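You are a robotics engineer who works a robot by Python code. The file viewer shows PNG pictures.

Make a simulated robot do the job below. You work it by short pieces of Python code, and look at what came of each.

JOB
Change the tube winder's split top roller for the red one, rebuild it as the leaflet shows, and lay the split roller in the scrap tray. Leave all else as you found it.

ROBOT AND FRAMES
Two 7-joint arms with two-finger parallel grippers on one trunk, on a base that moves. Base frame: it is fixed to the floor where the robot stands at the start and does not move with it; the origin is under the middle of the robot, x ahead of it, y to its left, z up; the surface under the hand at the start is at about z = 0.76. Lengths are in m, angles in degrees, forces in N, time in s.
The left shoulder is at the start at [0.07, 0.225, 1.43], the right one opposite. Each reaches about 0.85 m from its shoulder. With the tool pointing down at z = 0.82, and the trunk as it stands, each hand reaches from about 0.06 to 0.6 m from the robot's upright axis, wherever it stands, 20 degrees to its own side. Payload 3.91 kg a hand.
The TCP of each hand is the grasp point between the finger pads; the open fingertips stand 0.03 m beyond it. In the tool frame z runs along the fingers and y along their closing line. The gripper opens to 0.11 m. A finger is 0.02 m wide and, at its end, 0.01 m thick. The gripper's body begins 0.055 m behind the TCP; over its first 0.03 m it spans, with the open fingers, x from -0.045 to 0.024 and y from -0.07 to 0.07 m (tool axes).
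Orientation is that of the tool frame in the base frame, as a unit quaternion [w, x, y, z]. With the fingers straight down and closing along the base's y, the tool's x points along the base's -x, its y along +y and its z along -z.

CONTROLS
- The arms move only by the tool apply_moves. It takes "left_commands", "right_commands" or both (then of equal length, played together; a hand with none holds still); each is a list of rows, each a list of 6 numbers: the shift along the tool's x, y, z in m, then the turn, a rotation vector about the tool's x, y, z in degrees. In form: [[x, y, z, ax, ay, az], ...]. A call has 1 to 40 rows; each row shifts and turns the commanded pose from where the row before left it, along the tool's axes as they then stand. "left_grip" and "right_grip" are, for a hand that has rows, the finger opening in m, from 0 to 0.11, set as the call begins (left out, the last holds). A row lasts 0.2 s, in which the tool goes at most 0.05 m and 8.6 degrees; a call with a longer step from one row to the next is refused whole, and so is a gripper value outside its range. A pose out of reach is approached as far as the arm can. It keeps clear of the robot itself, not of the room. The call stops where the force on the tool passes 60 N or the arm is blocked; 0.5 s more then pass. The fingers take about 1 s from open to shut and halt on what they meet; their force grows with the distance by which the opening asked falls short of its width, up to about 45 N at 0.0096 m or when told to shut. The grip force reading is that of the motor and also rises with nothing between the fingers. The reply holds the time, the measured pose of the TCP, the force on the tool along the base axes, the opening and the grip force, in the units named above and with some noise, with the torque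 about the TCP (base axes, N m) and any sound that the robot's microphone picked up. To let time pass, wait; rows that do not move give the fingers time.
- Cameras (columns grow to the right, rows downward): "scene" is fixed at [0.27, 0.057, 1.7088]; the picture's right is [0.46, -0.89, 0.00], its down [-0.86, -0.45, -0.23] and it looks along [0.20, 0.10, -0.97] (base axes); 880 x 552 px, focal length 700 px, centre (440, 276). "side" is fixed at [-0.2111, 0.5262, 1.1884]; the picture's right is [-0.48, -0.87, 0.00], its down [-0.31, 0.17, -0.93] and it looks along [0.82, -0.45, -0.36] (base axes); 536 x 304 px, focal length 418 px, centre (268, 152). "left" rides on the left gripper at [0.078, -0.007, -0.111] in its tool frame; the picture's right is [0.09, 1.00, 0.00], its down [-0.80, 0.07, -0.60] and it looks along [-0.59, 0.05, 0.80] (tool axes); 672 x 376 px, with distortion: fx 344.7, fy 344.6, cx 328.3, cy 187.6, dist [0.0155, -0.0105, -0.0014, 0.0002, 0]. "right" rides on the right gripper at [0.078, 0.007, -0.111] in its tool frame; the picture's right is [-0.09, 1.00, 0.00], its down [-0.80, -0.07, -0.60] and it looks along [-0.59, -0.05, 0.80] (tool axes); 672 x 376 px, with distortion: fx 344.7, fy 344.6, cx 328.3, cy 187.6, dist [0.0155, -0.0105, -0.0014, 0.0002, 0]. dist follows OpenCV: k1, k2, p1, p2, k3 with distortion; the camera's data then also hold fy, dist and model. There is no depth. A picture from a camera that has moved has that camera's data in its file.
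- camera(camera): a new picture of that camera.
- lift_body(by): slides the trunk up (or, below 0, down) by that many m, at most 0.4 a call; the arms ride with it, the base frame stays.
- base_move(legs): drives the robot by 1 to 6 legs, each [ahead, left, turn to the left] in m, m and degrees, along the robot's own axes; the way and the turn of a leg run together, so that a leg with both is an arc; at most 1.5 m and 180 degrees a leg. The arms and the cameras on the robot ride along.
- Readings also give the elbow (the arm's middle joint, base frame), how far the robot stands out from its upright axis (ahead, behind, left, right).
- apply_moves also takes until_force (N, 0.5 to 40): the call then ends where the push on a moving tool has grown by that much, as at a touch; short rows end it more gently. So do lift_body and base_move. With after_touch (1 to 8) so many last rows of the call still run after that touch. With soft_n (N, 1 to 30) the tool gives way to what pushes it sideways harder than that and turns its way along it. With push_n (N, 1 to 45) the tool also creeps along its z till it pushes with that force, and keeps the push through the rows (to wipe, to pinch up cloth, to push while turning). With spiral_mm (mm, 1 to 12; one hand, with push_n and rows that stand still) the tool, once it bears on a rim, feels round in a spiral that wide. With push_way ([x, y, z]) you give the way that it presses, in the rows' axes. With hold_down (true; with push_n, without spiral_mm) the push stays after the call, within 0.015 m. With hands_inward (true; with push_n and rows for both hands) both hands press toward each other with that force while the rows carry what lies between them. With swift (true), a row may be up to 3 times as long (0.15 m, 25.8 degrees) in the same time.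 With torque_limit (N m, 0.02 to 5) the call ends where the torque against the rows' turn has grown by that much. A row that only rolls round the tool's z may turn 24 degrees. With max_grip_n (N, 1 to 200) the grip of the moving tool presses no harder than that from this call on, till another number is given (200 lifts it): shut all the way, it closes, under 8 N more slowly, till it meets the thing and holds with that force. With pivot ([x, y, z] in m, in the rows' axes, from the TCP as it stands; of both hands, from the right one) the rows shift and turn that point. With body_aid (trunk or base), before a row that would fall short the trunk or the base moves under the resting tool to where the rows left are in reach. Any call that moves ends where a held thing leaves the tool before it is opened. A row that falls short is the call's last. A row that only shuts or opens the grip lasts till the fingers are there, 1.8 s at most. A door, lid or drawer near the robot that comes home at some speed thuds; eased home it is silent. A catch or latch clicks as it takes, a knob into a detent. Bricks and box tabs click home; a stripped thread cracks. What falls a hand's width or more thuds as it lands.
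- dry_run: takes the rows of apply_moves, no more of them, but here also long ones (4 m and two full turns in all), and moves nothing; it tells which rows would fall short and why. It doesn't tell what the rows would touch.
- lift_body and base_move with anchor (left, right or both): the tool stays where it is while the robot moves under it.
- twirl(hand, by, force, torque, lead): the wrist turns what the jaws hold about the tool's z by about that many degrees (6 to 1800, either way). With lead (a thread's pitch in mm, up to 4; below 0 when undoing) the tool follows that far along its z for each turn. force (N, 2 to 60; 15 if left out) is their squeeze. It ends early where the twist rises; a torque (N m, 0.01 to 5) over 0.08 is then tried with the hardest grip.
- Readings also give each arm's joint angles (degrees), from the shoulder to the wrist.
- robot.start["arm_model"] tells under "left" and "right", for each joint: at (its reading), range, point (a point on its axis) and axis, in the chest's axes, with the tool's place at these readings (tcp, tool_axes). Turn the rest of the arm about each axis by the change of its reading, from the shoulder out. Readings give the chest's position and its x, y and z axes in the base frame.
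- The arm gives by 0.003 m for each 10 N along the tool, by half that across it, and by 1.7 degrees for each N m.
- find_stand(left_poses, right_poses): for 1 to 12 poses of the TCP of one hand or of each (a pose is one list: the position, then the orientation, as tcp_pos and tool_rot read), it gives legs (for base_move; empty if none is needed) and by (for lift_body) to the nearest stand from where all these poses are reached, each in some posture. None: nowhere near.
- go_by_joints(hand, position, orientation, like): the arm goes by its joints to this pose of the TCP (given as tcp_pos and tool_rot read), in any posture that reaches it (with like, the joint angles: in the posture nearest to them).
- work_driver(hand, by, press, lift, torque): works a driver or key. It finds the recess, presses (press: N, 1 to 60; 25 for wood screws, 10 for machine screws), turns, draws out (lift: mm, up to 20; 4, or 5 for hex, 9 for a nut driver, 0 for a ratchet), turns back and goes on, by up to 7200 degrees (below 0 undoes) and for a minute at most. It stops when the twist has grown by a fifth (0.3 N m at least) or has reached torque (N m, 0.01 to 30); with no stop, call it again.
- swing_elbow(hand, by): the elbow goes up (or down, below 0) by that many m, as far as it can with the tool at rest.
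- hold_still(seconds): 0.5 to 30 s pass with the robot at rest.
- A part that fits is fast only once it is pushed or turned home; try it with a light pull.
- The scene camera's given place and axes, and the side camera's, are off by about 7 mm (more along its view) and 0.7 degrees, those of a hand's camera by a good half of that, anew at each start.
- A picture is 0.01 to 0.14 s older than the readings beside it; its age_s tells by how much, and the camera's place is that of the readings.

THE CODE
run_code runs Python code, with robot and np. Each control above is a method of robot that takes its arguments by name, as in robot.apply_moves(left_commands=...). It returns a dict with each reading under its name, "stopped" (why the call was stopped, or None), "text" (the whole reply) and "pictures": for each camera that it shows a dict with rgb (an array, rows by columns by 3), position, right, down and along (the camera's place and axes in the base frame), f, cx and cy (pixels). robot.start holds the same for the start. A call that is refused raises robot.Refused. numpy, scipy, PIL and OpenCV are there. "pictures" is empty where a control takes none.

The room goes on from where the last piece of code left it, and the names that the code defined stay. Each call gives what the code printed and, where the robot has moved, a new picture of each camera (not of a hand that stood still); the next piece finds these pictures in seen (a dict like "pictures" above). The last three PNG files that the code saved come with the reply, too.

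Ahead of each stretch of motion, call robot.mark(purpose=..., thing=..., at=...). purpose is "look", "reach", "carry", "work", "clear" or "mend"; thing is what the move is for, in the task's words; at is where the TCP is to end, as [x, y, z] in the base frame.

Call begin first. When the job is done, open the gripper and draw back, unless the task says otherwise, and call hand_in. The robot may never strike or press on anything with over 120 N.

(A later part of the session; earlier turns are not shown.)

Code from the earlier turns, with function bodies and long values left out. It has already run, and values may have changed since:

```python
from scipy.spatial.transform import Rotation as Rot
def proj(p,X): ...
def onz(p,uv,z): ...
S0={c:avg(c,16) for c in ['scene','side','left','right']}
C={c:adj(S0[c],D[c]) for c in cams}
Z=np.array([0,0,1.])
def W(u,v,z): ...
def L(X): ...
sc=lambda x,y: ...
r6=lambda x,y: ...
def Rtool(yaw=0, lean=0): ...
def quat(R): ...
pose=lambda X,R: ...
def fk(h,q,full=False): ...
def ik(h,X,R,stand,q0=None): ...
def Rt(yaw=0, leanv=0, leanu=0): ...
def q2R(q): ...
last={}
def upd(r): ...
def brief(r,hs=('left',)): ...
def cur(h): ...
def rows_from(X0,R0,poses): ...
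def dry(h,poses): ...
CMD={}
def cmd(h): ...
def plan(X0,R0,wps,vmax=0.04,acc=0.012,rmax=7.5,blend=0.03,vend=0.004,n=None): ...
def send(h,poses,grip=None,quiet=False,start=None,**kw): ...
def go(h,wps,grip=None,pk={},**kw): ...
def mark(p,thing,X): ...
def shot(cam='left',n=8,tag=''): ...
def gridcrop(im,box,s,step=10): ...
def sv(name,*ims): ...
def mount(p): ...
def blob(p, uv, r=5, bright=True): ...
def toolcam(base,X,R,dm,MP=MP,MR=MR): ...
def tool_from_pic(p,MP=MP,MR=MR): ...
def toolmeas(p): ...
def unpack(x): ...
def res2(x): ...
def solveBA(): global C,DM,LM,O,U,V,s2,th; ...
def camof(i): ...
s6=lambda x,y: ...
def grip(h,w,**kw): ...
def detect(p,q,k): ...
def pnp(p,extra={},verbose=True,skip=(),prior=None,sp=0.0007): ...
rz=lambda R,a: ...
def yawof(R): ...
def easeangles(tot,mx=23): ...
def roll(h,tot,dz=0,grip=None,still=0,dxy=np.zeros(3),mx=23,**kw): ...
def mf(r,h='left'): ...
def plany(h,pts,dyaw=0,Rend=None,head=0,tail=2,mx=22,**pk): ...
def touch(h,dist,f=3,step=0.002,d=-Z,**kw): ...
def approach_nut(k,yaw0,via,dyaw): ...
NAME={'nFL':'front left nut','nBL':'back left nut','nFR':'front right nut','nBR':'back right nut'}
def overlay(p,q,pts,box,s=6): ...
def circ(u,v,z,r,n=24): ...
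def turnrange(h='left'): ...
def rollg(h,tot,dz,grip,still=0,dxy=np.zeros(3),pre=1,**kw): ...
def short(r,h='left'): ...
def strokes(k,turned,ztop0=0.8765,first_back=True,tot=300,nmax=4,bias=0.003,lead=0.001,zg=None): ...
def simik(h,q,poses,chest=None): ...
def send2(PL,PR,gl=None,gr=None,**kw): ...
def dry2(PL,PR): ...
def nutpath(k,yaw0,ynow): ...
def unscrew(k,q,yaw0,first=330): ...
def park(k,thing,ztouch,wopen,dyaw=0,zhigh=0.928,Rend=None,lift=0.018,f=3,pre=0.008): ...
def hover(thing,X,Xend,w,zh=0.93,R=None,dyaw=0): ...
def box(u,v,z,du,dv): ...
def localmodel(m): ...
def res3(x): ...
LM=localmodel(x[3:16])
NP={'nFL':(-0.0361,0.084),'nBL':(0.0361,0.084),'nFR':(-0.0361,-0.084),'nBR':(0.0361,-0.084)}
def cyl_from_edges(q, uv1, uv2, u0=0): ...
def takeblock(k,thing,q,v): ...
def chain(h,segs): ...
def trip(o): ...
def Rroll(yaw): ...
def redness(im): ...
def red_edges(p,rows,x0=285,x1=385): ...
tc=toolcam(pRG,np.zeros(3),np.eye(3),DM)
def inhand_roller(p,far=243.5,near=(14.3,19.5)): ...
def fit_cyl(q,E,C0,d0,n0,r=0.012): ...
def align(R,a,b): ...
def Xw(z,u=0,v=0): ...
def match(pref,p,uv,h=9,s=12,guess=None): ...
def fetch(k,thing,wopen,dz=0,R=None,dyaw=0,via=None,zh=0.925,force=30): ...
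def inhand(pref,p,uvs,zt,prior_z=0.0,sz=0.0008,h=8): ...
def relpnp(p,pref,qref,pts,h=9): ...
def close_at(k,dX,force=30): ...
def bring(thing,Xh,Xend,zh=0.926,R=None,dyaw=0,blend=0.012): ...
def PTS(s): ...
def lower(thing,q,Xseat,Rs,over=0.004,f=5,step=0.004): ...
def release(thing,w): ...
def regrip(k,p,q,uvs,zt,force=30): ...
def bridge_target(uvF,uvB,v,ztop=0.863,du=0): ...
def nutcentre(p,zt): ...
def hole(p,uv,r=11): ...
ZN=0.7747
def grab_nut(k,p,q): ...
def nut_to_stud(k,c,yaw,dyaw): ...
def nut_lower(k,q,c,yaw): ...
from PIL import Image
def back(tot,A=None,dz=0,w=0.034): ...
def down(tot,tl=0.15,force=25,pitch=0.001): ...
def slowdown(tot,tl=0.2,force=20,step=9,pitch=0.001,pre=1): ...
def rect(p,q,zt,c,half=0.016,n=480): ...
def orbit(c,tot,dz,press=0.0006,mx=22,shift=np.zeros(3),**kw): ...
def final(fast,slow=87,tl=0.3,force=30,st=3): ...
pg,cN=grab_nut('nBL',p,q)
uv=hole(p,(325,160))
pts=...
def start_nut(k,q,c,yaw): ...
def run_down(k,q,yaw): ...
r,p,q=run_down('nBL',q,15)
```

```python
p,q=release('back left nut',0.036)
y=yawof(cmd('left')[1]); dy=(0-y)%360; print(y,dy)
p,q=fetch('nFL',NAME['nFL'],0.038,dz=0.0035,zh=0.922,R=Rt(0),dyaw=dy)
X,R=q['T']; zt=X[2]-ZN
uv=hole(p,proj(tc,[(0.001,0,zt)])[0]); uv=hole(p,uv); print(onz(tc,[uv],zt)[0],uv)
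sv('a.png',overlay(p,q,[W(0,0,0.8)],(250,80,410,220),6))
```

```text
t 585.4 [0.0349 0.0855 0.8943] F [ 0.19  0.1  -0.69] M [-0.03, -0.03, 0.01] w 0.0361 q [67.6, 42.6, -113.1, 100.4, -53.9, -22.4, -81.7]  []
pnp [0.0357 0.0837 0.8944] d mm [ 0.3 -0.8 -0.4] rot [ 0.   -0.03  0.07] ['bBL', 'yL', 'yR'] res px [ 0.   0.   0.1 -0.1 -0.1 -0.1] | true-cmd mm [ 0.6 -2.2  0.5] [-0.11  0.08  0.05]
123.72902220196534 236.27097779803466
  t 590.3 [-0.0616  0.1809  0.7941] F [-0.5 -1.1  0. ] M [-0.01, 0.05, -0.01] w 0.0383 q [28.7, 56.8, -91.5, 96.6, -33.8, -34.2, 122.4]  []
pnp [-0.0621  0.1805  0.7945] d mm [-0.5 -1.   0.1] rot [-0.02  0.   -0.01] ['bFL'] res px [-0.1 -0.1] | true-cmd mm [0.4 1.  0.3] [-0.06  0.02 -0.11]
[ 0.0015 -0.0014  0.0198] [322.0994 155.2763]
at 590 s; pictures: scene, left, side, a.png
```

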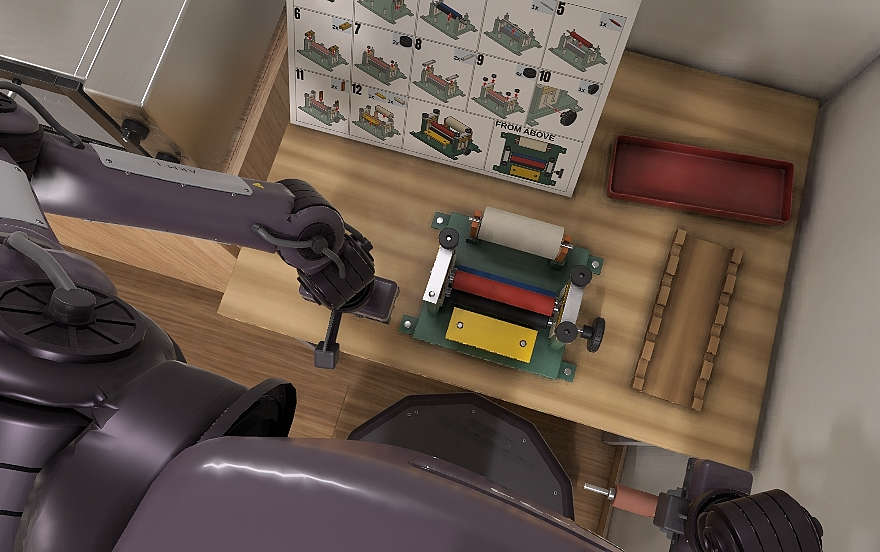

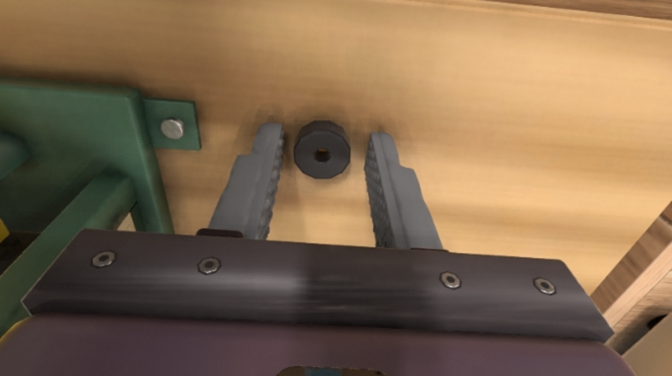

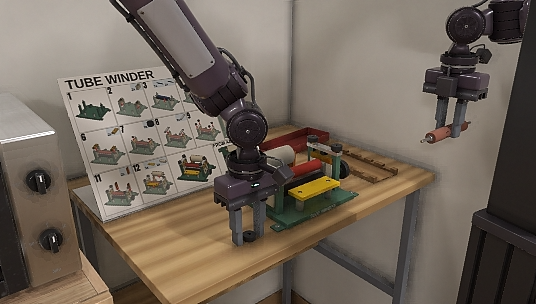

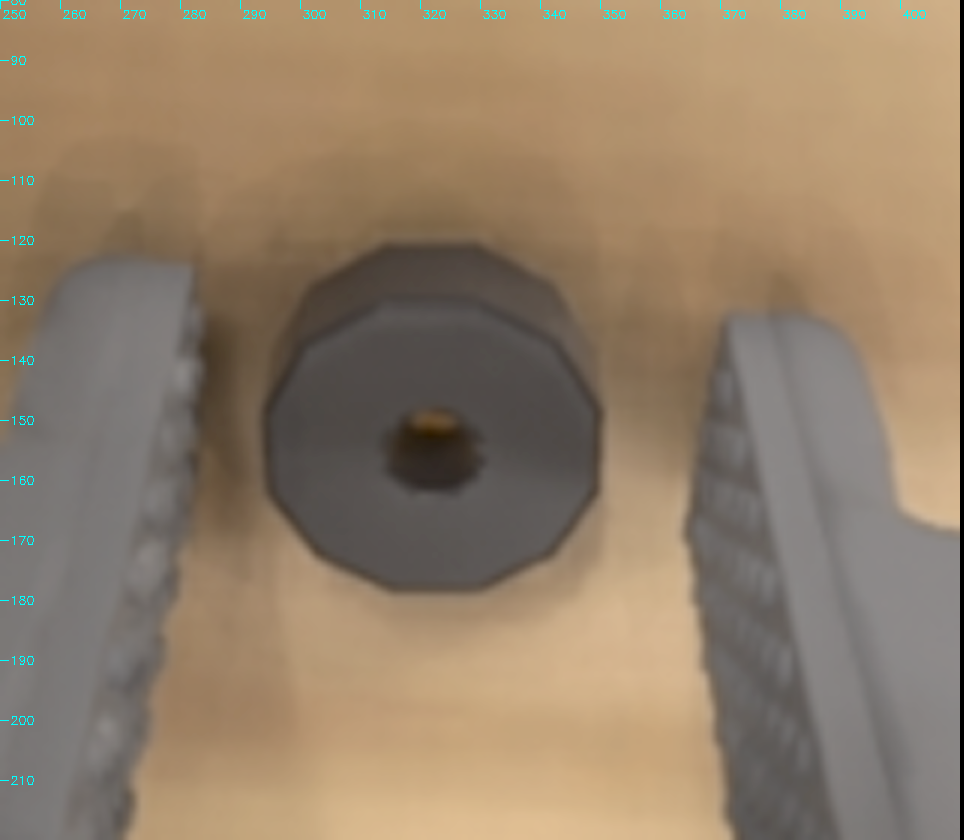

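```python
pg,cN=grab_nut('nFL',p,q)
assert 0.021<last['left_grip_width']<0.027
p,q=nut_to_stud('nFL',cN,0,0)
uv=hole(p,(325,160)); print(uv, onz(tc,[uv],cN[2])[0],cN,turnrange())
pts=circ(*NP['nFL'],0.8716,0.003,10)+[W(u,v,0.863) for u in np.linspace(-0.046,0.03,15) for v in(0.0932,0.0748)]+[W(*LM[k]) for k in LM]
sv('a.png',overlay(p,q,pts,(230,60,420,230),5))
```

```text
nut at [ 0.0015 -0.0014  0.0198] [322.0994 155.2763]
  t 592.2 [-0.0629  0.1796  0.7912] F [ 0.11 -0.01  0.28] M [0.03, -0.01, 0.04] w 0.0247 q [28.5, 56.4, -91.5, 96.3, -33.4, -34.5, 122.3]  []
pnp [-0.063   0.179   0.7922] d mm [ 0.2 -0.3  0.2] rot [-0.01 -0.    0.01] ['bFL'] res px [-0.  0.] | true-cmd mm [ 0.3 -0.1 -0.3] [-0.02 -0.11  0.03]
in hand [-0.0002 -0.      0.0175] [324.7706 161.2917]
  t 594.8 [-0.0359  0.0822  0.9065] F [-0.6  0.4  0.5] M [0.01, -0.01, 0.03] w 0.0247 q [40.7, 49.4, -84.7, 111.2, -66.9, -40.3, 152.5]  []
pnp [-0.0362  0.0836  0.9075] d mm [0.6 0.7 0.1] rot [-0.   -0.    0.04] ['bBL', 'bBR', 'bFL', 'yL', 'yR'] res px [-0.1  0.  -0.1 -0.1  0.  -0.2  0.1  0.   0.   0.3] | true-cmd mm [ 0.  -0.5 -0.5] [-0.01 -0.02 -0.07]
nut off stud mm [ 0.  -0.5  4. ]
[324.9802 161.3546] [-0.0002  0.0001  0.0175] [-0.0002 -0.      0.0175] (350.0, 20.0)
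at 595 s; pictures: scene, left, side, a.png
```

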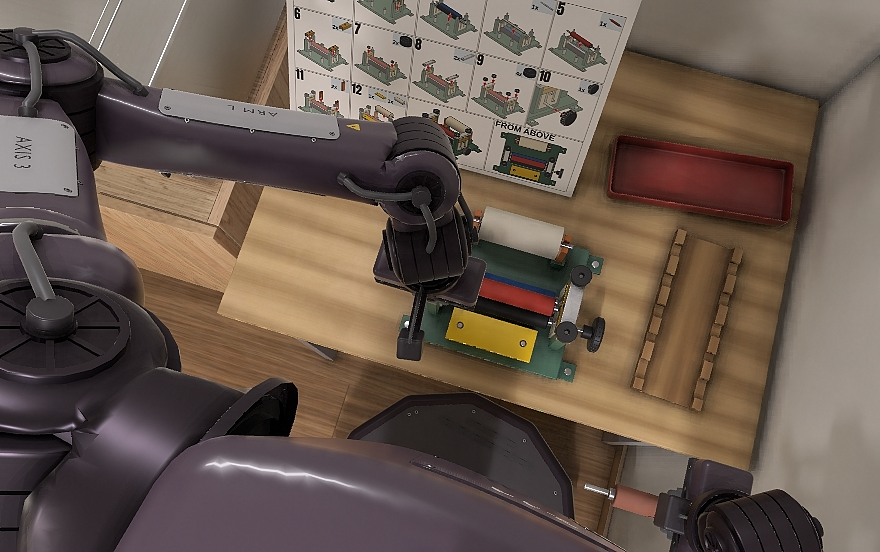

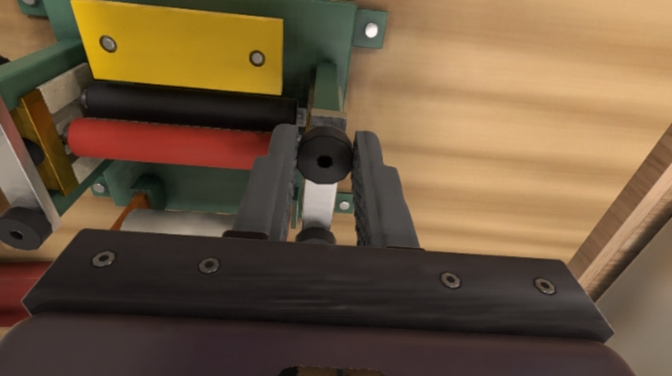

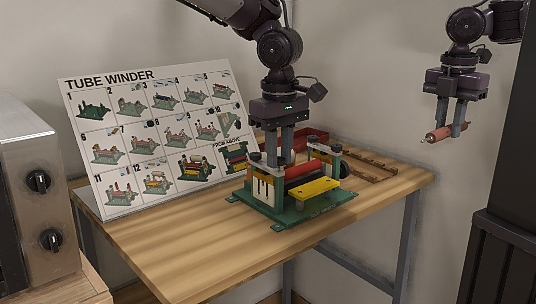

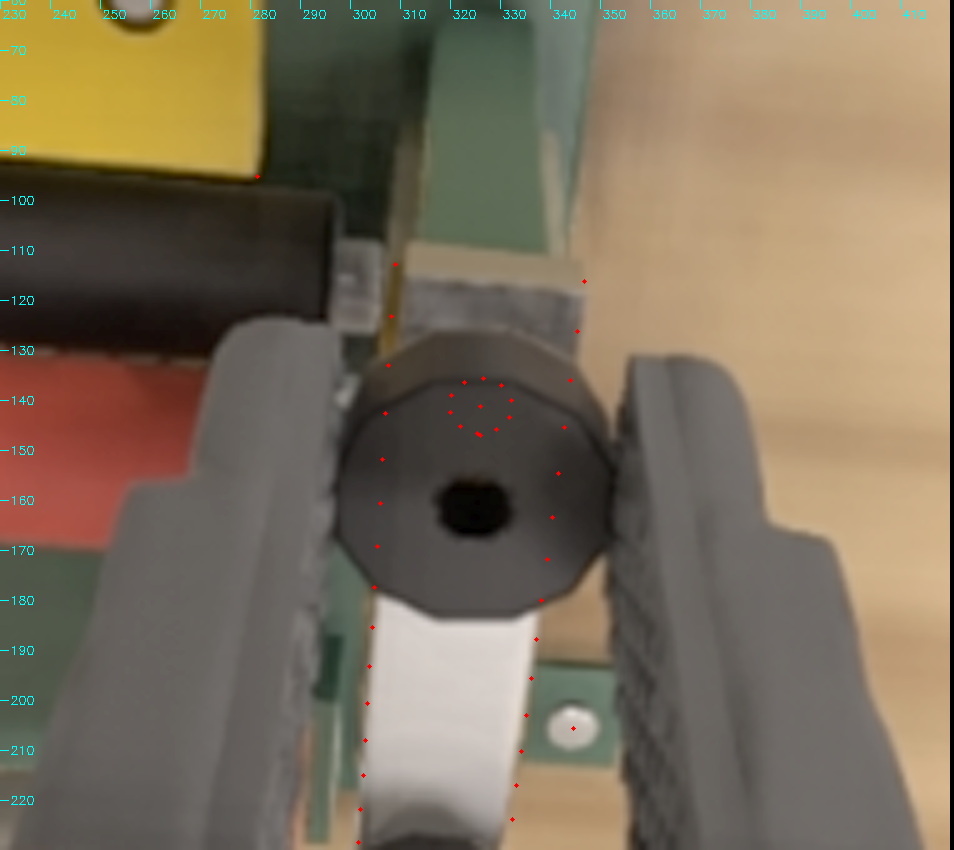

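```python
r,p,q=start_nut('nFL',q,cN,0)
```

```text
t 596.4 [-0.0371  0.0845  0.8998] F [ 0.4  0.5 -2.1] M [-0.06, 0.05, -0.02] w 0.0246 q [40.0, 49.2, -84.9, 110.1, -65.2, -40.5, 150.9] stopped in row 5 (left hand): the force on the tool changed by as much as was asked; the commanded pose now lies on the row's line, as far along as the tool got []
pnp [-0.0364  0.084   0.9   ] d mm [ 0.5 -0.7 -0.2] rot [-0.05  0.02  0.04] ['bBL', 'bBR', 'bFL', 'yL', 'yR'] res px [-0.1 -0.  -0.1 -0.2 -0.1 -0.2 -0.1  0.1  0.1  0.3] | true-cmd mm [-0.2  0.1  0.2] [-0.15  0.   -0.05]
z above seat mm 1.1
nut top now [-0.0363  0.084   0.8825]
[324.9722 161.1431] [-0.0001  0.      0.0175] [-0.0002 -0.      0.0175] (350.0, 20.0)
  t 600.2 [-0.0362  0.0838  0.8983] F [0.6 1.2 4.6] M [-0.07, -0.01, 0.01] w 0.0246 q [75.5, 39.0, -129.4, 112.1, -46.6, -27.4, -148.0]  []
pnp [-0.0366  0.0835  0.8994] d mm [ 0.2 -0.4 -0.1] rot [-0.03 -0.01  0.02] ['bFL', 'yL'] res px [ 0.  -0.1 -0.1  0.1] | true-cmd mm [-0.3 -0.4  0.9] [ 0.06 -0.1  -0.14]
[-0.0364  0.0836  0.8818] 44.81362872087329 sank 0.6472535160314541 (30.0, 340.0)
[324.7931 160.9988] [-0.     -0.      0.0175] [-0.0002 -0.      0.0175]
at 600 s; pictures: scene, left, side
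```

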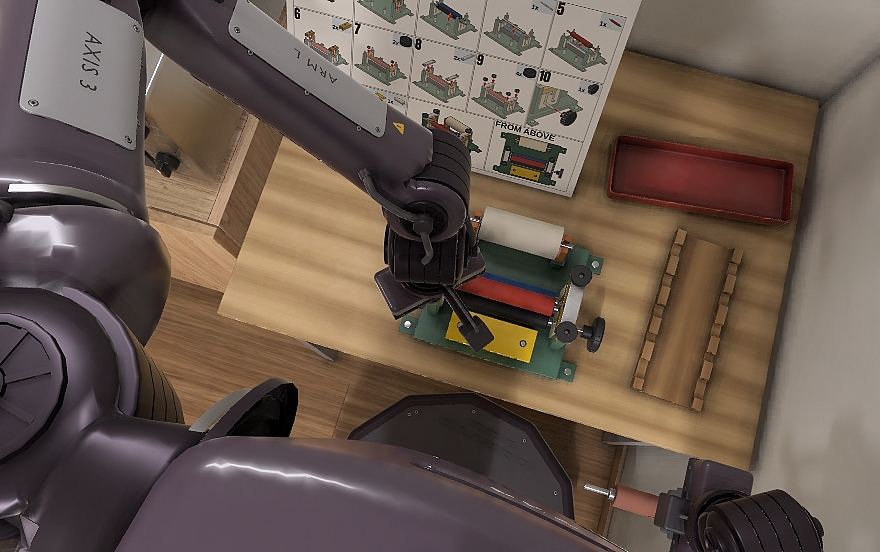

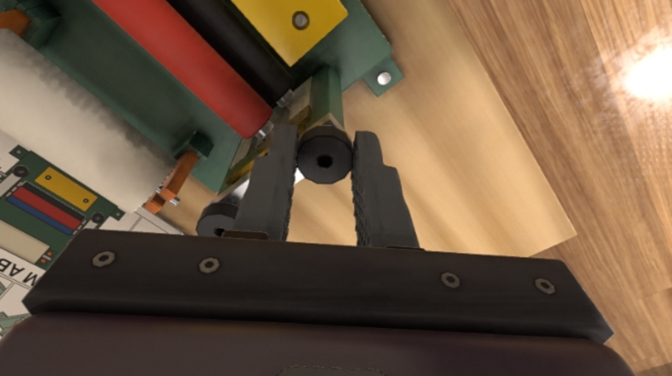

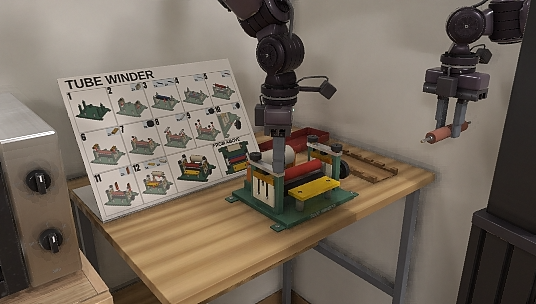

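```python
r,p,q=run_down('nFL',q,0)
```

```text
t 604.6 [-0.0358  0.084   0.8978] F [-0.2 -0.1 -0.5] M [0.01, 0.0, 0.02] w 0.0334 q [31.5, 48.4, -74.8, 109.1, -68.3, -43.9, 147.6]  []
  t 609.0 [-0.035   0.0838  0.8971] F [-0.1  1.2  2.8] M [-0.02, -0.07, -0.02] w 0.0246 q [74.9, 39.1, -128.7, 111.9, -47.2, -27.6, -147.9]  []
     yaw 45.1
  t 613.3 [-0.0356  0.0837  0.8973] F [ 0.2 -0.3  0.1] M [0.01, -0.03, -0.01] w 0.0336 q [31.0, 48.3, -74.0, 108.8, -68.4, -44.0, 147.1]  []
  t 617.7 [-0.0353  0.0851  0.8956] F [-0.8  0.6  1.8] M [0.0, -0.04, 0.02] w 0.0245 q [74.6, 39.0, -128.9, 111.3, -46.8, -27.6, -148.2]  []
     yaw 45.1
  t 622.0 [-0.0356  0.0837  0.8969] F [ 0.5 -0.7 -0.2] M [-0.03, 0.01, -0.03] w 0.0344 q [30.8, 48.3, -74.1, 108.6, -68.0, -44.0, 146.9]  []
  t 626.7 [-0.0357  0.0842  0.8966] F [0.1 1.2 1.7] M [0.05, 0.03, 0.02] w 0.0244 q [75.5, 38.9, -129.6, 112.0, -46.4, -27.6, -147.9]  []
     yaw 44.9
  t 630.6 [-0.0355  0.0838  0.8964] F [-0.5 -0.3  0.7] M [-0.03, 0.0, 0.03] w 0.034 q [36.7, 48.8, -81.4, 108.9, -65.4, -41.6, 103.9]  []
  t 637.4 [-0.0361  0.0845  0.8946] F [-0.1  1.1 -0.6] M [-0.01, 0.07, -0.03] w 0.024 q [63.6, 44.8, -114.7, 110.7, -53.4, -31.9, -81.3] stopped in row 21 (left hand): the torque grew by the amount asked; the commanded pose is now the measured one []
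     yaw 118.4 turned 196.6 of 257
pnp [-0.0357  0.0841  0.8949] d mm [ 0.3 -0.7 -0.2] rot [-0.02 -0.02  0.01] ['yL'] res px [ 0.  -0.1] | true-cmd mm [ 0.4 -0.5  0.3] [-0.02  0.04  0.05]
[-0.0357  0.0841  0.8949] 118.44218746284427
at 637 s; pictures: scene, left, side, a.png
```

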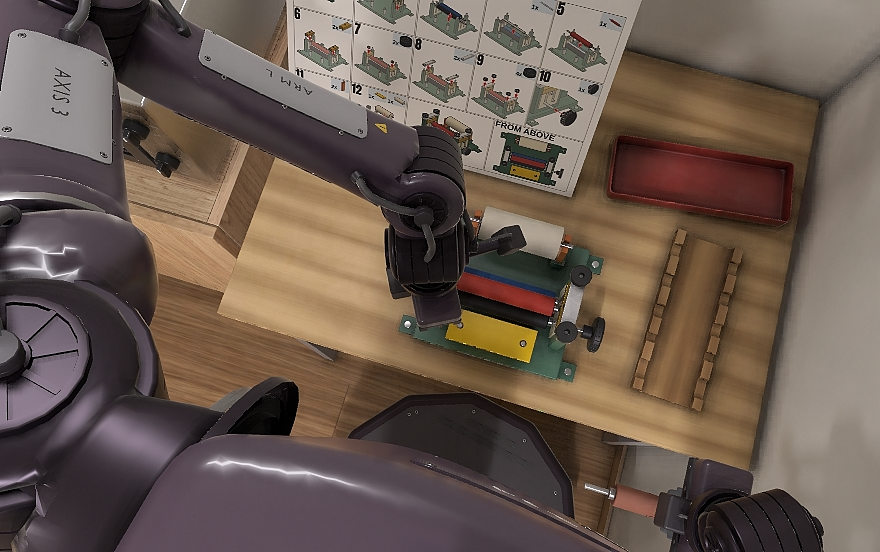

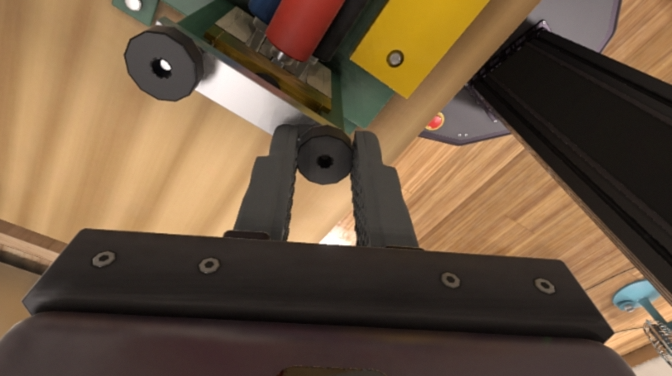

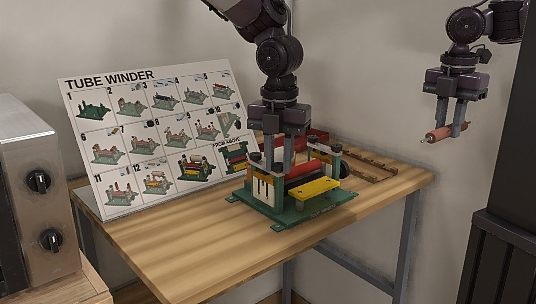

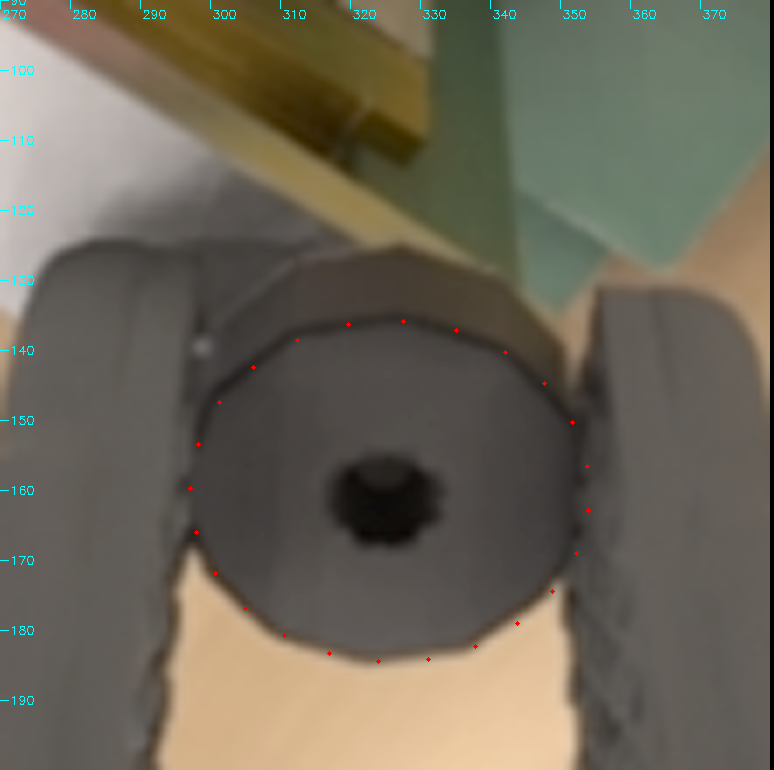

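```python
ps=shot('scene'); 
print(type(C['scene']),C['scene'].keys())
cs=dict(C['scene']); cs['rgb']=ps['rgb']
Rtray=Rot.from_rotvec(Z*np.radians(6)).as_matrix()
ctr=np.array([0.252,-0.225])
def trayp(a,b,z): 
    d=Rtray[:2,:2]@np.array([a,b]); return W(ctr[0]+d[0],ctr[1]+d[1],z)
pts=[trayp(a,b,0.79) for a in np.linspace(-0.0425,0.0425,5) for b in(-0.125,0.125)]+[trayp(a,b,0.79) for a in (-0.0425,0.0425) for b in np.linspace(-0.125,0.125,11)]+[trayp(0,b,0.776) for b in(-0.099,0,0.099)]
sv('a.png',overlay(ps,cs,pts,(590,110,810,250),5))
Xt=trayp(0,0,0.776+0.022); print(Xt)
def quat(R): x,y,z,w=Rot.from_matrix(R).as_quat(); return [w,x,y,z]
for lean in(0,6,10,15):
    R=Rt(96,lean); X=trayp(0,0,0.776)-R[:,2]*0.022
    print(lean,robot.find_stand(right_poses=[list(X)+quat(R),list(X+Z*0.08)+quat(R)])['text'])
    print('   ',dry('right',[(X+Z*0.1,R),(X,R)]))
print(last['chest position'],last['robot x, y, heading'] if 'robot x, y, heading' in last else None)
```

```text
<class 'dict'> dict_keys(['position', 'right', 'down', 'along', 'f', 'cx', 'cy', 'age_s', 'rgb'])
[ 0.7608 -0.0994  0.798 ]
0 legs: [[0.15, 0.075, 0.0]]
by: -0.1
    right hand would fall short: row 2 (row 2: the arm is stretched; short by 0.101 m and 0.0 degrees; the last pose is in reach with the trunk moved by -0.25 m; with body_aid the robot looks for a place from which the rows are in reach)
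6 legs: [[0.15, 0.0, 0.0]]
by: -0.1
    right hand would fall short: row 2 (row 2: the arm is stretched; short by 0.067 m and 0.0 degrees; the last pose is in reach with the trunk moved by -0.2 m; with body_aid the robot looks for a place from which the rows are in reach)
10 legs: [[0.075, 0.0, 0.0]]
by: -0.2
    right hand would fall short: row 2 (row 2: joint 4 at its end (1 is at the shoulder); short by 0.046 m and 0.0 degrees; the last pose is in reach with the trunk moved by -0.15 m; with body_aid the robot looks for a place from which the rows are in reach)
15 legs: [[0.075, 0.0, 0.0]]
by: -0.2
    right hand would fall short: row 2 (row 2: the arm is stretched; short by 0.026 m and 0.0 degrees; the last pose is in reach with the trunk moved by -0.15 m; with body_aid the robot looks for a place from which the rows are in reach)
[0.1315, -0.0195, 1.4108] [0.1282, -0.017, -0.2]
at 637 s; pictures: scene, side, a.png
```

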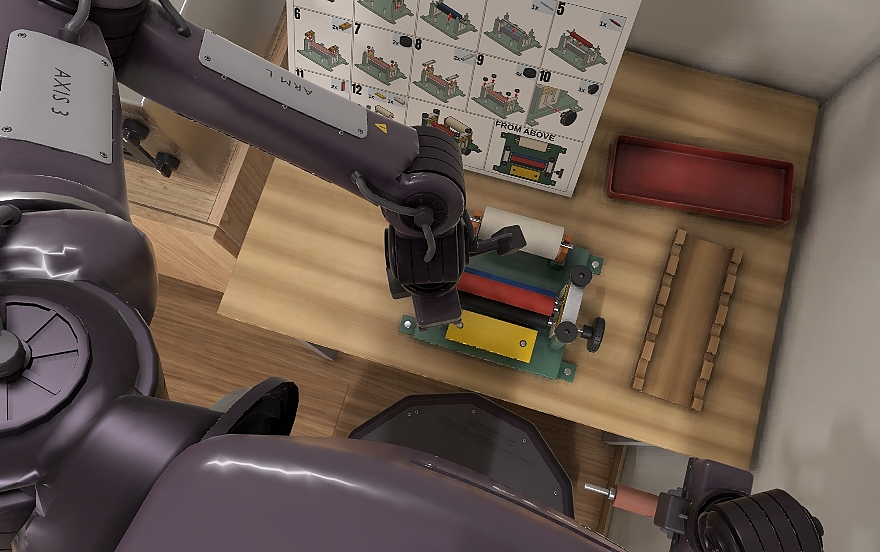

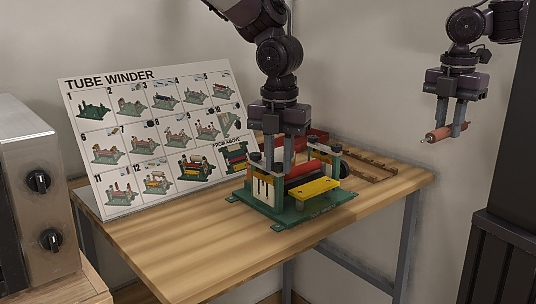

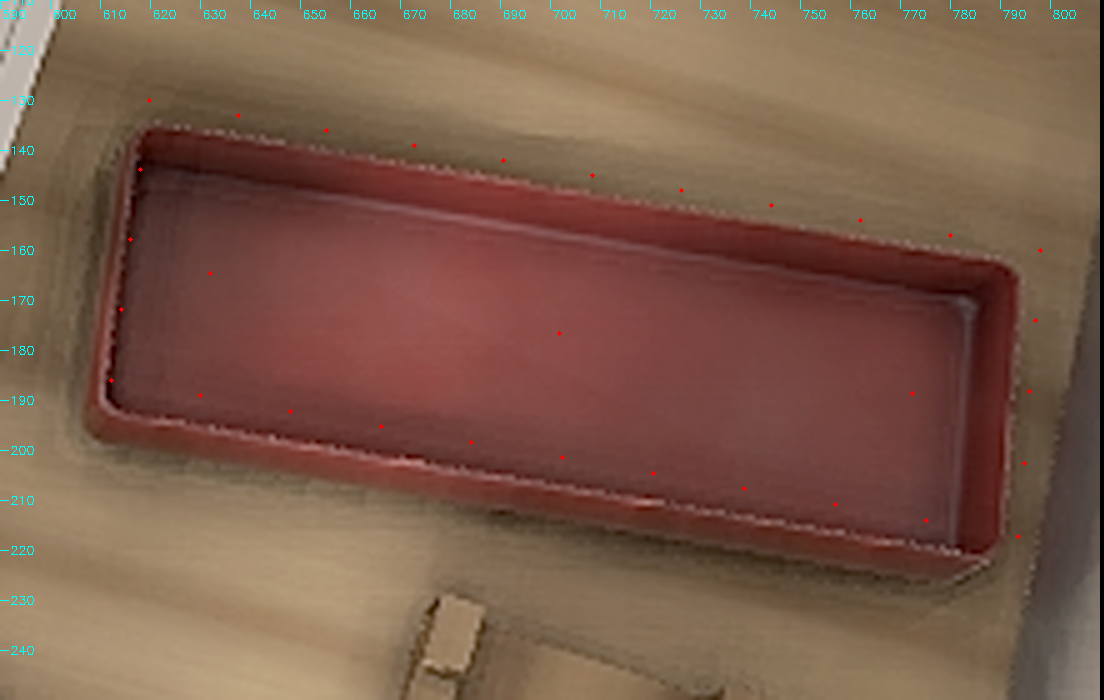

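```python
for zr in(0.785,0.79,0.795):
    c4=np.array([L(x) for x in onz(cs,[(617.5,134.2),(794.5,161.8),(789.3,221.8),(609.5,192.0)],zr)])
    d=(c4[0]+c4[3]-c4[1]-c4[2])/2
    print(zr,c4.mean(0),'len',np.linalg.norm(d),'wid',np.linalg.norm((c4[0]+c4[1]-c4[2]-c4[3])/2),'yaw',np.degrees(np.arctan2(-d[0],d[1])))
pS=shot('side'); csd=dict(C['side']); csd['rgb']=pS['rgb']
ctr=np.array([0.244,-0.221])
pts=[trayp(a,b,0.79) for a in np.linspace(-0.0425,0.0425,5) for b in(-0.125,0.125)]+[trayp(a,b,0.79) for a in (-0.0425,0.0425) for b in np.linspace(-0.125,0.125,11)]
s0=dict(C['side']); s0['rgb']=S0['side']['rgb']
sv('a.png',overlay(s0,s0,pts,(240,110,350,170),9))
qr=last['right_joint angles']; X0,R0=cur('right'); print(L(X0),L(np.array(last['right_elbow'])))
for vm,zm,zh,lean in[(-0.23,0.95,0.97,10),(-0.18,0.97,0.97,10),(-0.15,0.98,0.97,10),(-0.18,0.94,0.95,10),(-0.15,0.94,0.95,10),(-0.18,1.03,0.97,10)]:
    Rh=Rt(96,lean); Xh=trayp(0,0,zh)
    P=plan(X0,R0,[(W(-0.05,vm,zm),Rt(92,lean*0.4),0.12),(Xh,Rh)])
    o=simik('right',qr,P); ev=np.array([L(x[1][3]) for x in o])
    print(vm,zm,zh,'min elbow v',ev[:,1].min().round(3),'end',ev[-1].round(3),o[-1][0].round(0),dry('right',P)[:150])
```

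```text
0.785 [ 0.2471 -0.2234  0.785 ] len 0.24888048357254616 wid 0.08884987435397228 yaw 6.573471717711648
0.79 [ 0.2447 -0.2221  0.79  ] len 0.2475330804220002 wid 0.08836885391029715 yaw 6.57347171771167
0.795 [ 0.2423 -0.2207  0.795 ] len 0.2461856772714543 wid 0.08788783346662202 yaw 6.5734717177116755
[-0.1993 -0.2381  0.94  ] [-0.5436 -0.2974  1.2065]
-0.23 0.95 0.97 min elbow v -0.288 end [-0.143 -0.267  1.175] [ 34.  -5. -14.  56. -20. -80. -72.] every row is in reach
-0.18 0.97 0.97 min elbow v -0.292 end [-0.142 -0.267  1.175] [ 34.  -5. -14.  56. -21. -80. -72.] every row is in reach
-0.15 0.98 0.97 min elbow v -0.294 end [-0.142 -0.268  1.176] [ 34.  -5. -14.  56. -21. -80. -71.] every row is in reach
-0.18 0.94 0.95 min elbow v -0.293 end [-0.14  -0.27   1.177] [ 35.  -4. -16.  52. -20. -76. -71.] every row is in reach
-0.15 0.94 0.95 min elbow v -0.299 end [-0.14  -0.27   1.177] [ 35.  -4. -16.  52. -21. -76. -70.] every row is in reach
-0.18 1.03 0.97 min elbow v -0.289 end [-0.143 -0.267  1.175] [ 34.  -5. -14.  56. -20. -80. -72.] every row is in reach
at 637 s; pictures: scene, side, a.png
```

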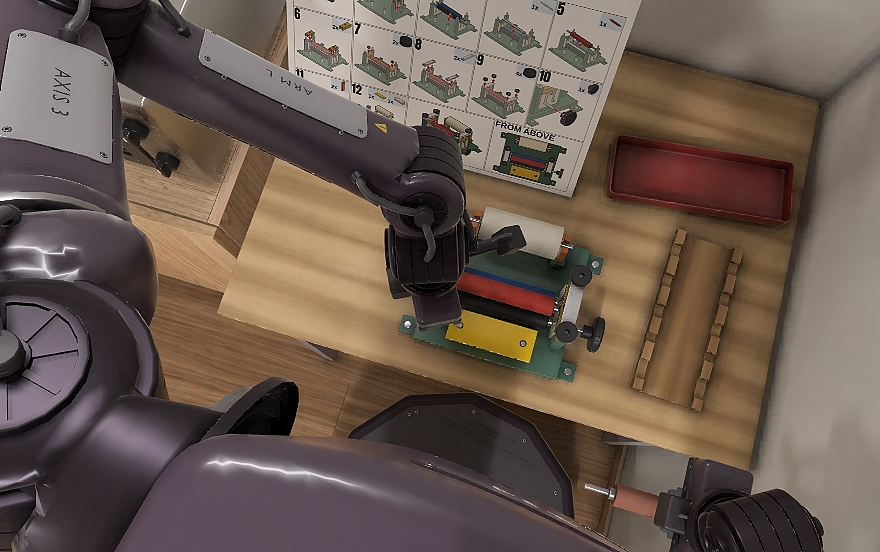

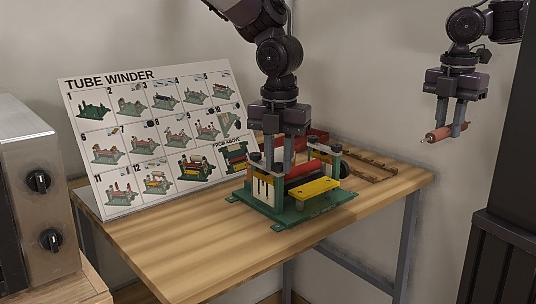

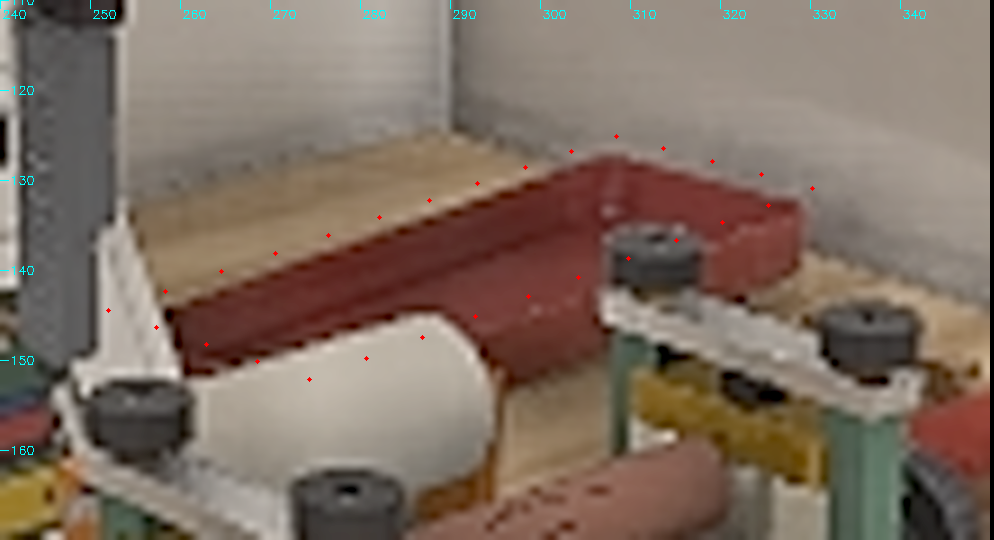

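```python
ctr=np.array([0.247,-0.2234]); Rtray=Rot.from_rotvec(Z*np.radians(6.5)).as_matrix()
for lean in(4,6,8):
    for by in(0.12,0.15,0.18):
        R=Rt(96.5,lean); X=trayp(-0.004,0,0.776)-R[:,2]*0.022+Z*(by-0.008)
        print(lean,by,dry('right',[(X+Z*0.03,R),(X,R)])[:110])
X0,R0=q['T']; Xe=W(-0.075,0.22,1.02)
P=plan(X0,R0,[(np.r_[X0[:2],0.96],R0,0.04),(Xe,R0)])
d=dry('left',P); print(d)
o=simik('left',last['left_joint angles'],P); print(o[-1][0].round(0),o[-1][1].round(2))
if 'every row' in d:
    p,q=release('front left nut',0.038)
    X0,R0=cmd('left'); P=plan(X0,R0,[(np.r_[X0[:2],0.96],R0,0.04),(Xe,R0)])
    mark('clear','front left nut',Xe)
    r=send('left',P,quiet=True); short(r); print(r['left_elbow'])
```

```text
4 0.12 every row is in reach
4 0.15 every row is in reach
4 0.18 every row is in reach
6 0.12 every row is in reach
6 0.15 every row is in reach
6 0.18 every row is in reach
8 0.12 every row is in reach
8 0.15 every row is in reach
8 0.18 every row is in reach
every row is in reach
[  77.   89. -114.  139.  -64.  -27.  -97.] [[0.2  0.13 1.41]
 [0.2  0.2  1.41]
 [0.2  0.29 1.41]
 [0.22 0.5  1.4 ]
 [0.38 0.3  1.28]
 [0.36 0.28 1.21]
 [0.36 0.28 1.16]]
  t 638.2 [-0.0361  0.0827  0.8943] F [-0.04  0.12 -0.97] M [0.0, 0.02, -0.01] w 0.0382 q [63.6, 44.9, -114.6, 110.7, -53.5, -31.8, -80.8]  []
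pnp [-0.0359  0.0836  0.8952] d mm [ 0.4  0.6 -0. ] rot [ 0.03 -0.01  0.  ] ['yL'] res px [-0.1  0. ] | true-cmd mm [ 0.2 -0.9  0.6] [-0.03  0.18  0.55]
  t 640.7 [-0.0745  0.2212  1.0191] F [-0.7 -0.4 -0.1] M [0.02, -0.01, -0.02] w 0.0382 q [74.0, 89.3, -111.2, 138.8, -63.5, -27.1, -97.2]  []
[0.2178, 0.506, 1.3949]
at 641 s; pictures: scene, left, side
```

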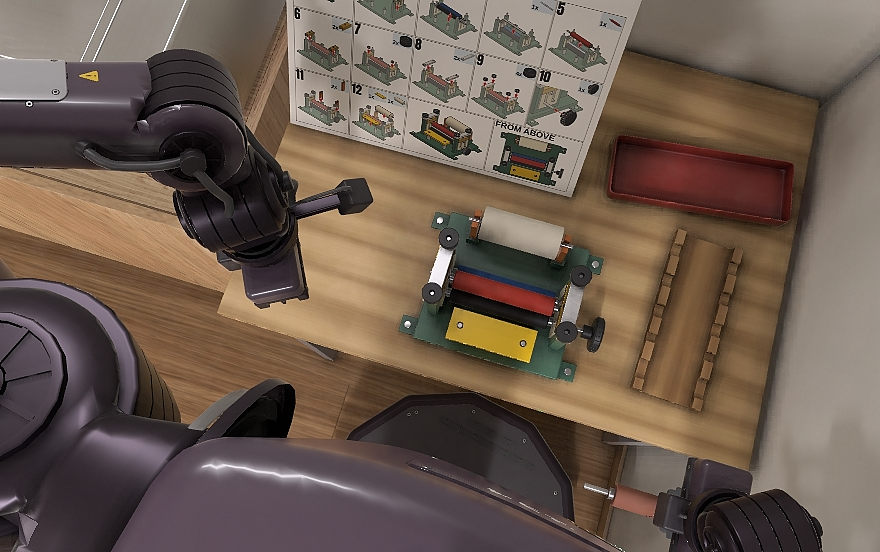

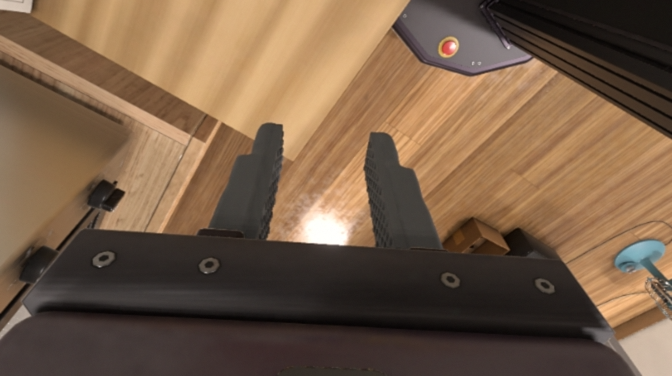

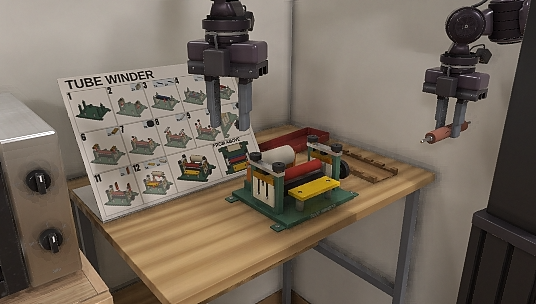

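```python
ps=shot('scene',n=12); pS=shot('side',n=12)
cs=dict(C['scene']); cs['rgb']=ps['rgb']
def crop(im,b,s): return np.array(Image.fromarray(im[b[1]:b[3],b[0]:b[2]]).resize(((b[2]-b[0])*s,(b[3]-b[1])*s),Image.BICUBIC))
sv('a.png',crop(S0['scene']['rgb'],(390,195,620,395),3),crop(ps['rgb'],(390,195,620,395),3))
sv('b.png',crop(S0['side']['rgb'],(220,125,370,235),5),crop(pS['rgb'],(220,125,370,235),5))
X,R=cur('right'); ax=X+R[:,2]*0.022
csd=dict(C['side']); csd['rgb']=pS['rgb']
pts=[ax+R[:,0]*t for t in(-0.099,-0.066,0,0.066,0.099)]
pr=shot('right')
sv('c.png',overlay(pS,csd,pts,(405,95,495,160),7),crop(pr['rgb'],(0,0,672,376),1))
```

```text
at 641 s; pictures: a.png, b.png, c.png
```

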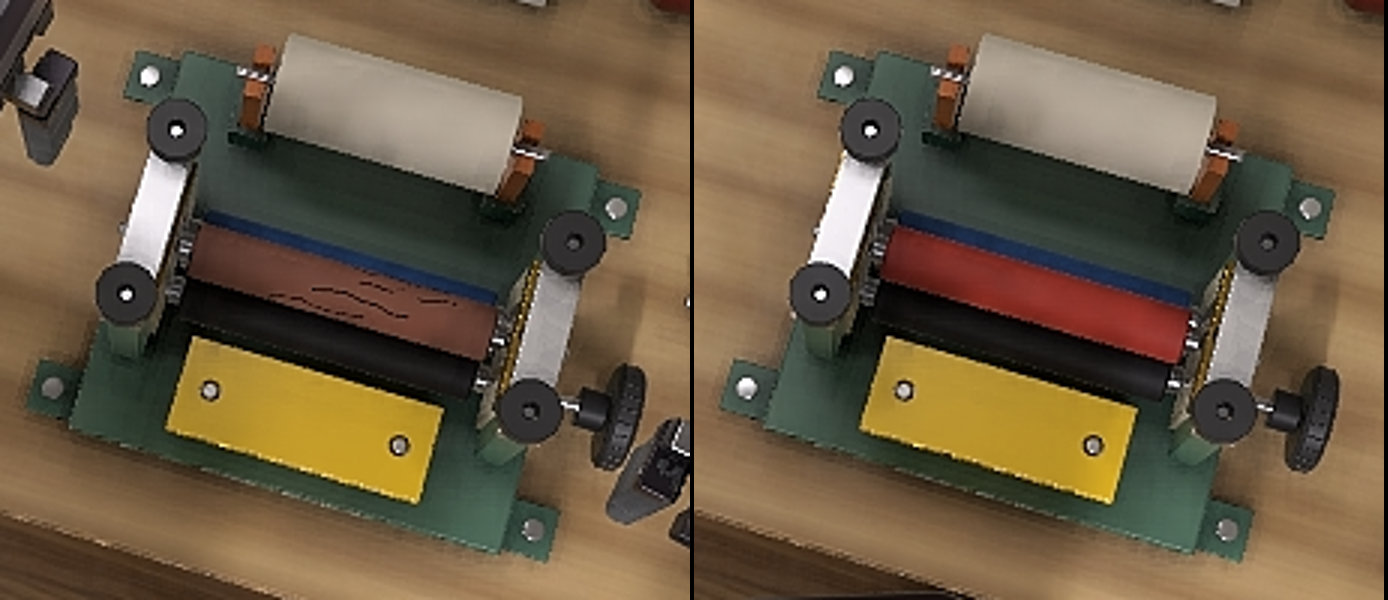

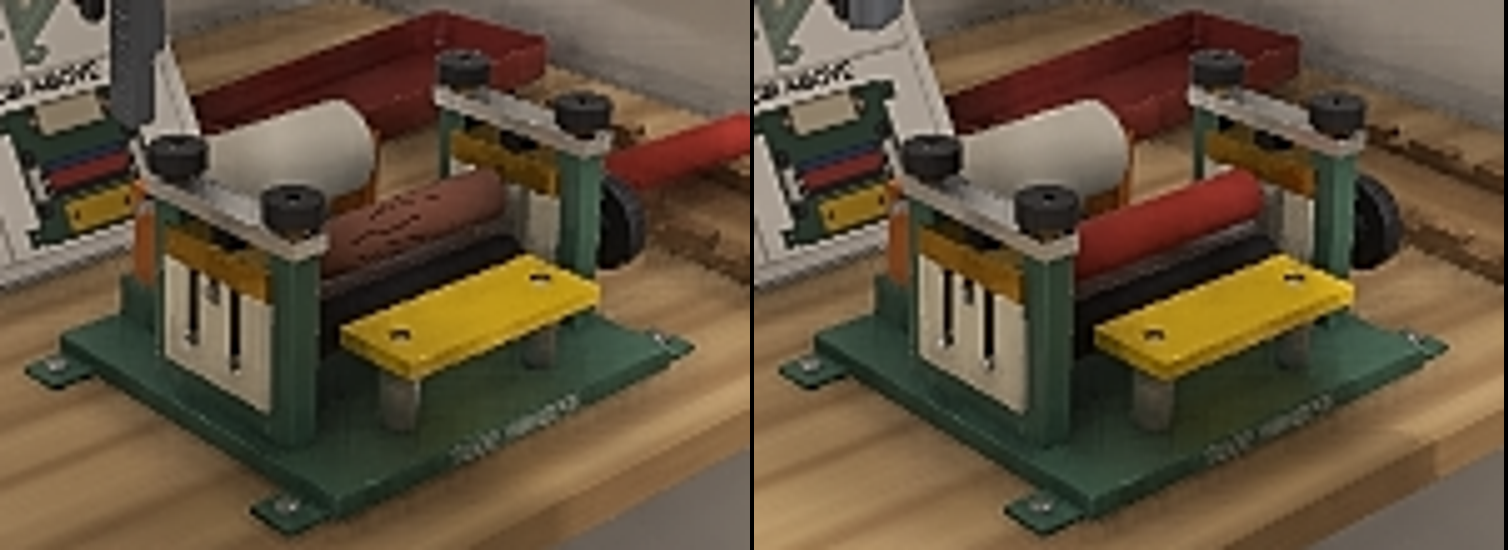

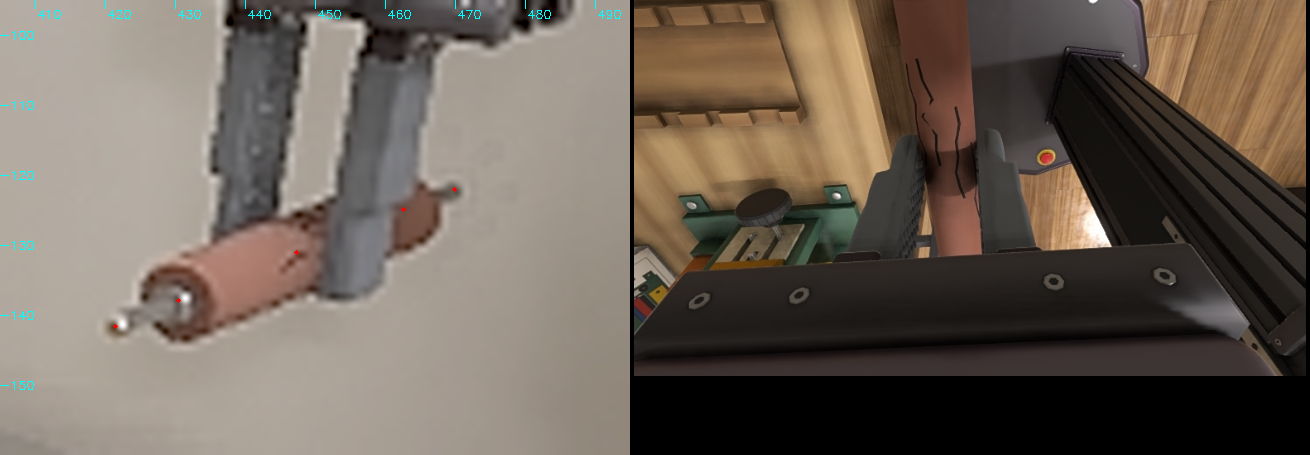

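```python
Rh=Rt(96.5,6); Xs=trayp(-0.002,0,0.776)-Rh[:,2]*0.022; Xh=Xs+Z*(0.13+0.028)
CMD['right']=cur('right'); X0,R0=cmd('right')
P=plan(X0,R0,[(Xh,Rh)],vmax=0.038,acc=0.01)
o=simik('right',last['right_joint angles'],P); ev=np.array([L(x[1][3]) for x in o]); d=dry('right',P); print(len(P),ev[:,1].min(),d)
assert 'every row' in d and ev[:,1].min()>-0.3
mark('carry','split roller',Xs)
r=send('right',P,quiet=True); short(r,'right'); print(L(np.array(r['right_elbow'])),r['chest position'],L(Xh))
```

```text
16 -0.2864287836815569 every row is in reach
  t 644.3 [ 0.2421 -0.2232  0.9556] F [ 0.2 -0.4 -0.6] M [-0.02, 0.0, 0.02] w 0.0231 q [36.1, -5.3, -13.2, 51.5, -21.2, -81.1, -72.3]  []
[-0.1338 -0.2682  1.1827] [0.1336, -0.0186, 1.4107] [ 0.2427 -0.2236  0.9559]
at 644 s; pictures: scene, right, side
```

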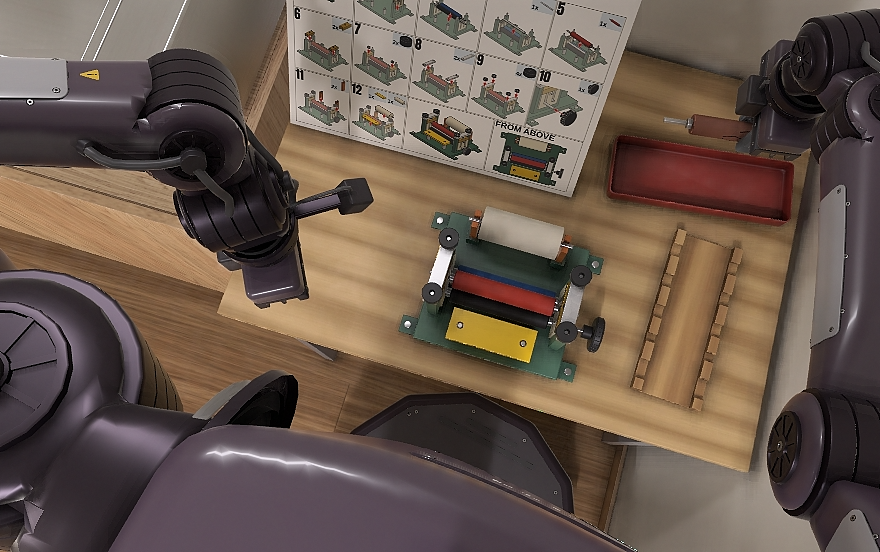

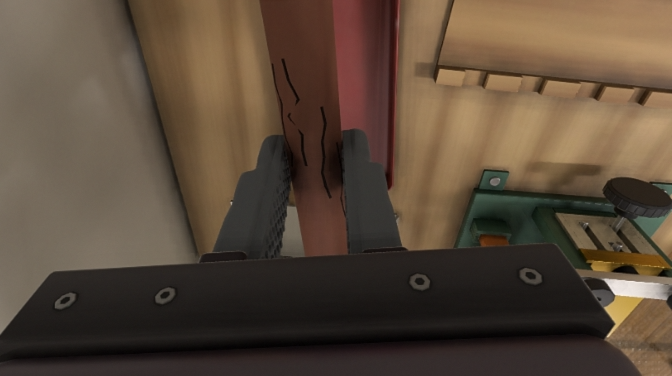

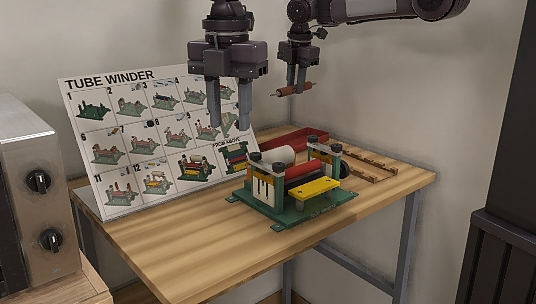

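```python
mark('carry','split roller',Xs)
r=upd(robot.lift_body(by=-0.13)); short(r,'right'); short(r,'left'); print(r['chest position'])
CMD['right']=cur('right'); CMD['left']=cur('left')
ps=shot('scene'); cs=dict(C['scene']); cs['rgb']=ps['rgb']
X,R=cur('right'); ax=X+R[:,2]*0.022; print(L(ax))
pts=[ax+R[:,0]*t for t in(-0.099,0.099)]+[np.r_[(ax+R[:,0]*t)[:2],0.776] for t in(-0.099,0.099)]
sv('a.png',overlay(ps,cs,pts,(590,90,830,250),4))
print(dry('right',[(Xs-Z*0.008,Rh)]))
```

```text
t 646.5 [ 0.2424 -0.2221  0.826 ] F [ 0.  -0.5 -1.4] M [0.01, 0.02, 0.0] w 0.0231 q [36.1, -5.5, -13.1, 51.4, -20.0, -81.2, -73.4]  []
  t 646.5 [-0.0748  0.2211  0.8899] F [-0.1  0.1 -0.2] M [0.01, 0.01, -0.02] w 0.0382 q [74.5, 89.6, -111.8, 139.2, -63.5, -27.5, -97.1]  []
[0.1345, -0.0171, 1.2812]
[ 0.2446 -0.2222  0.8041]
every row is in reach
at 646 s; pictures: scene, right, left, side, a.png
```

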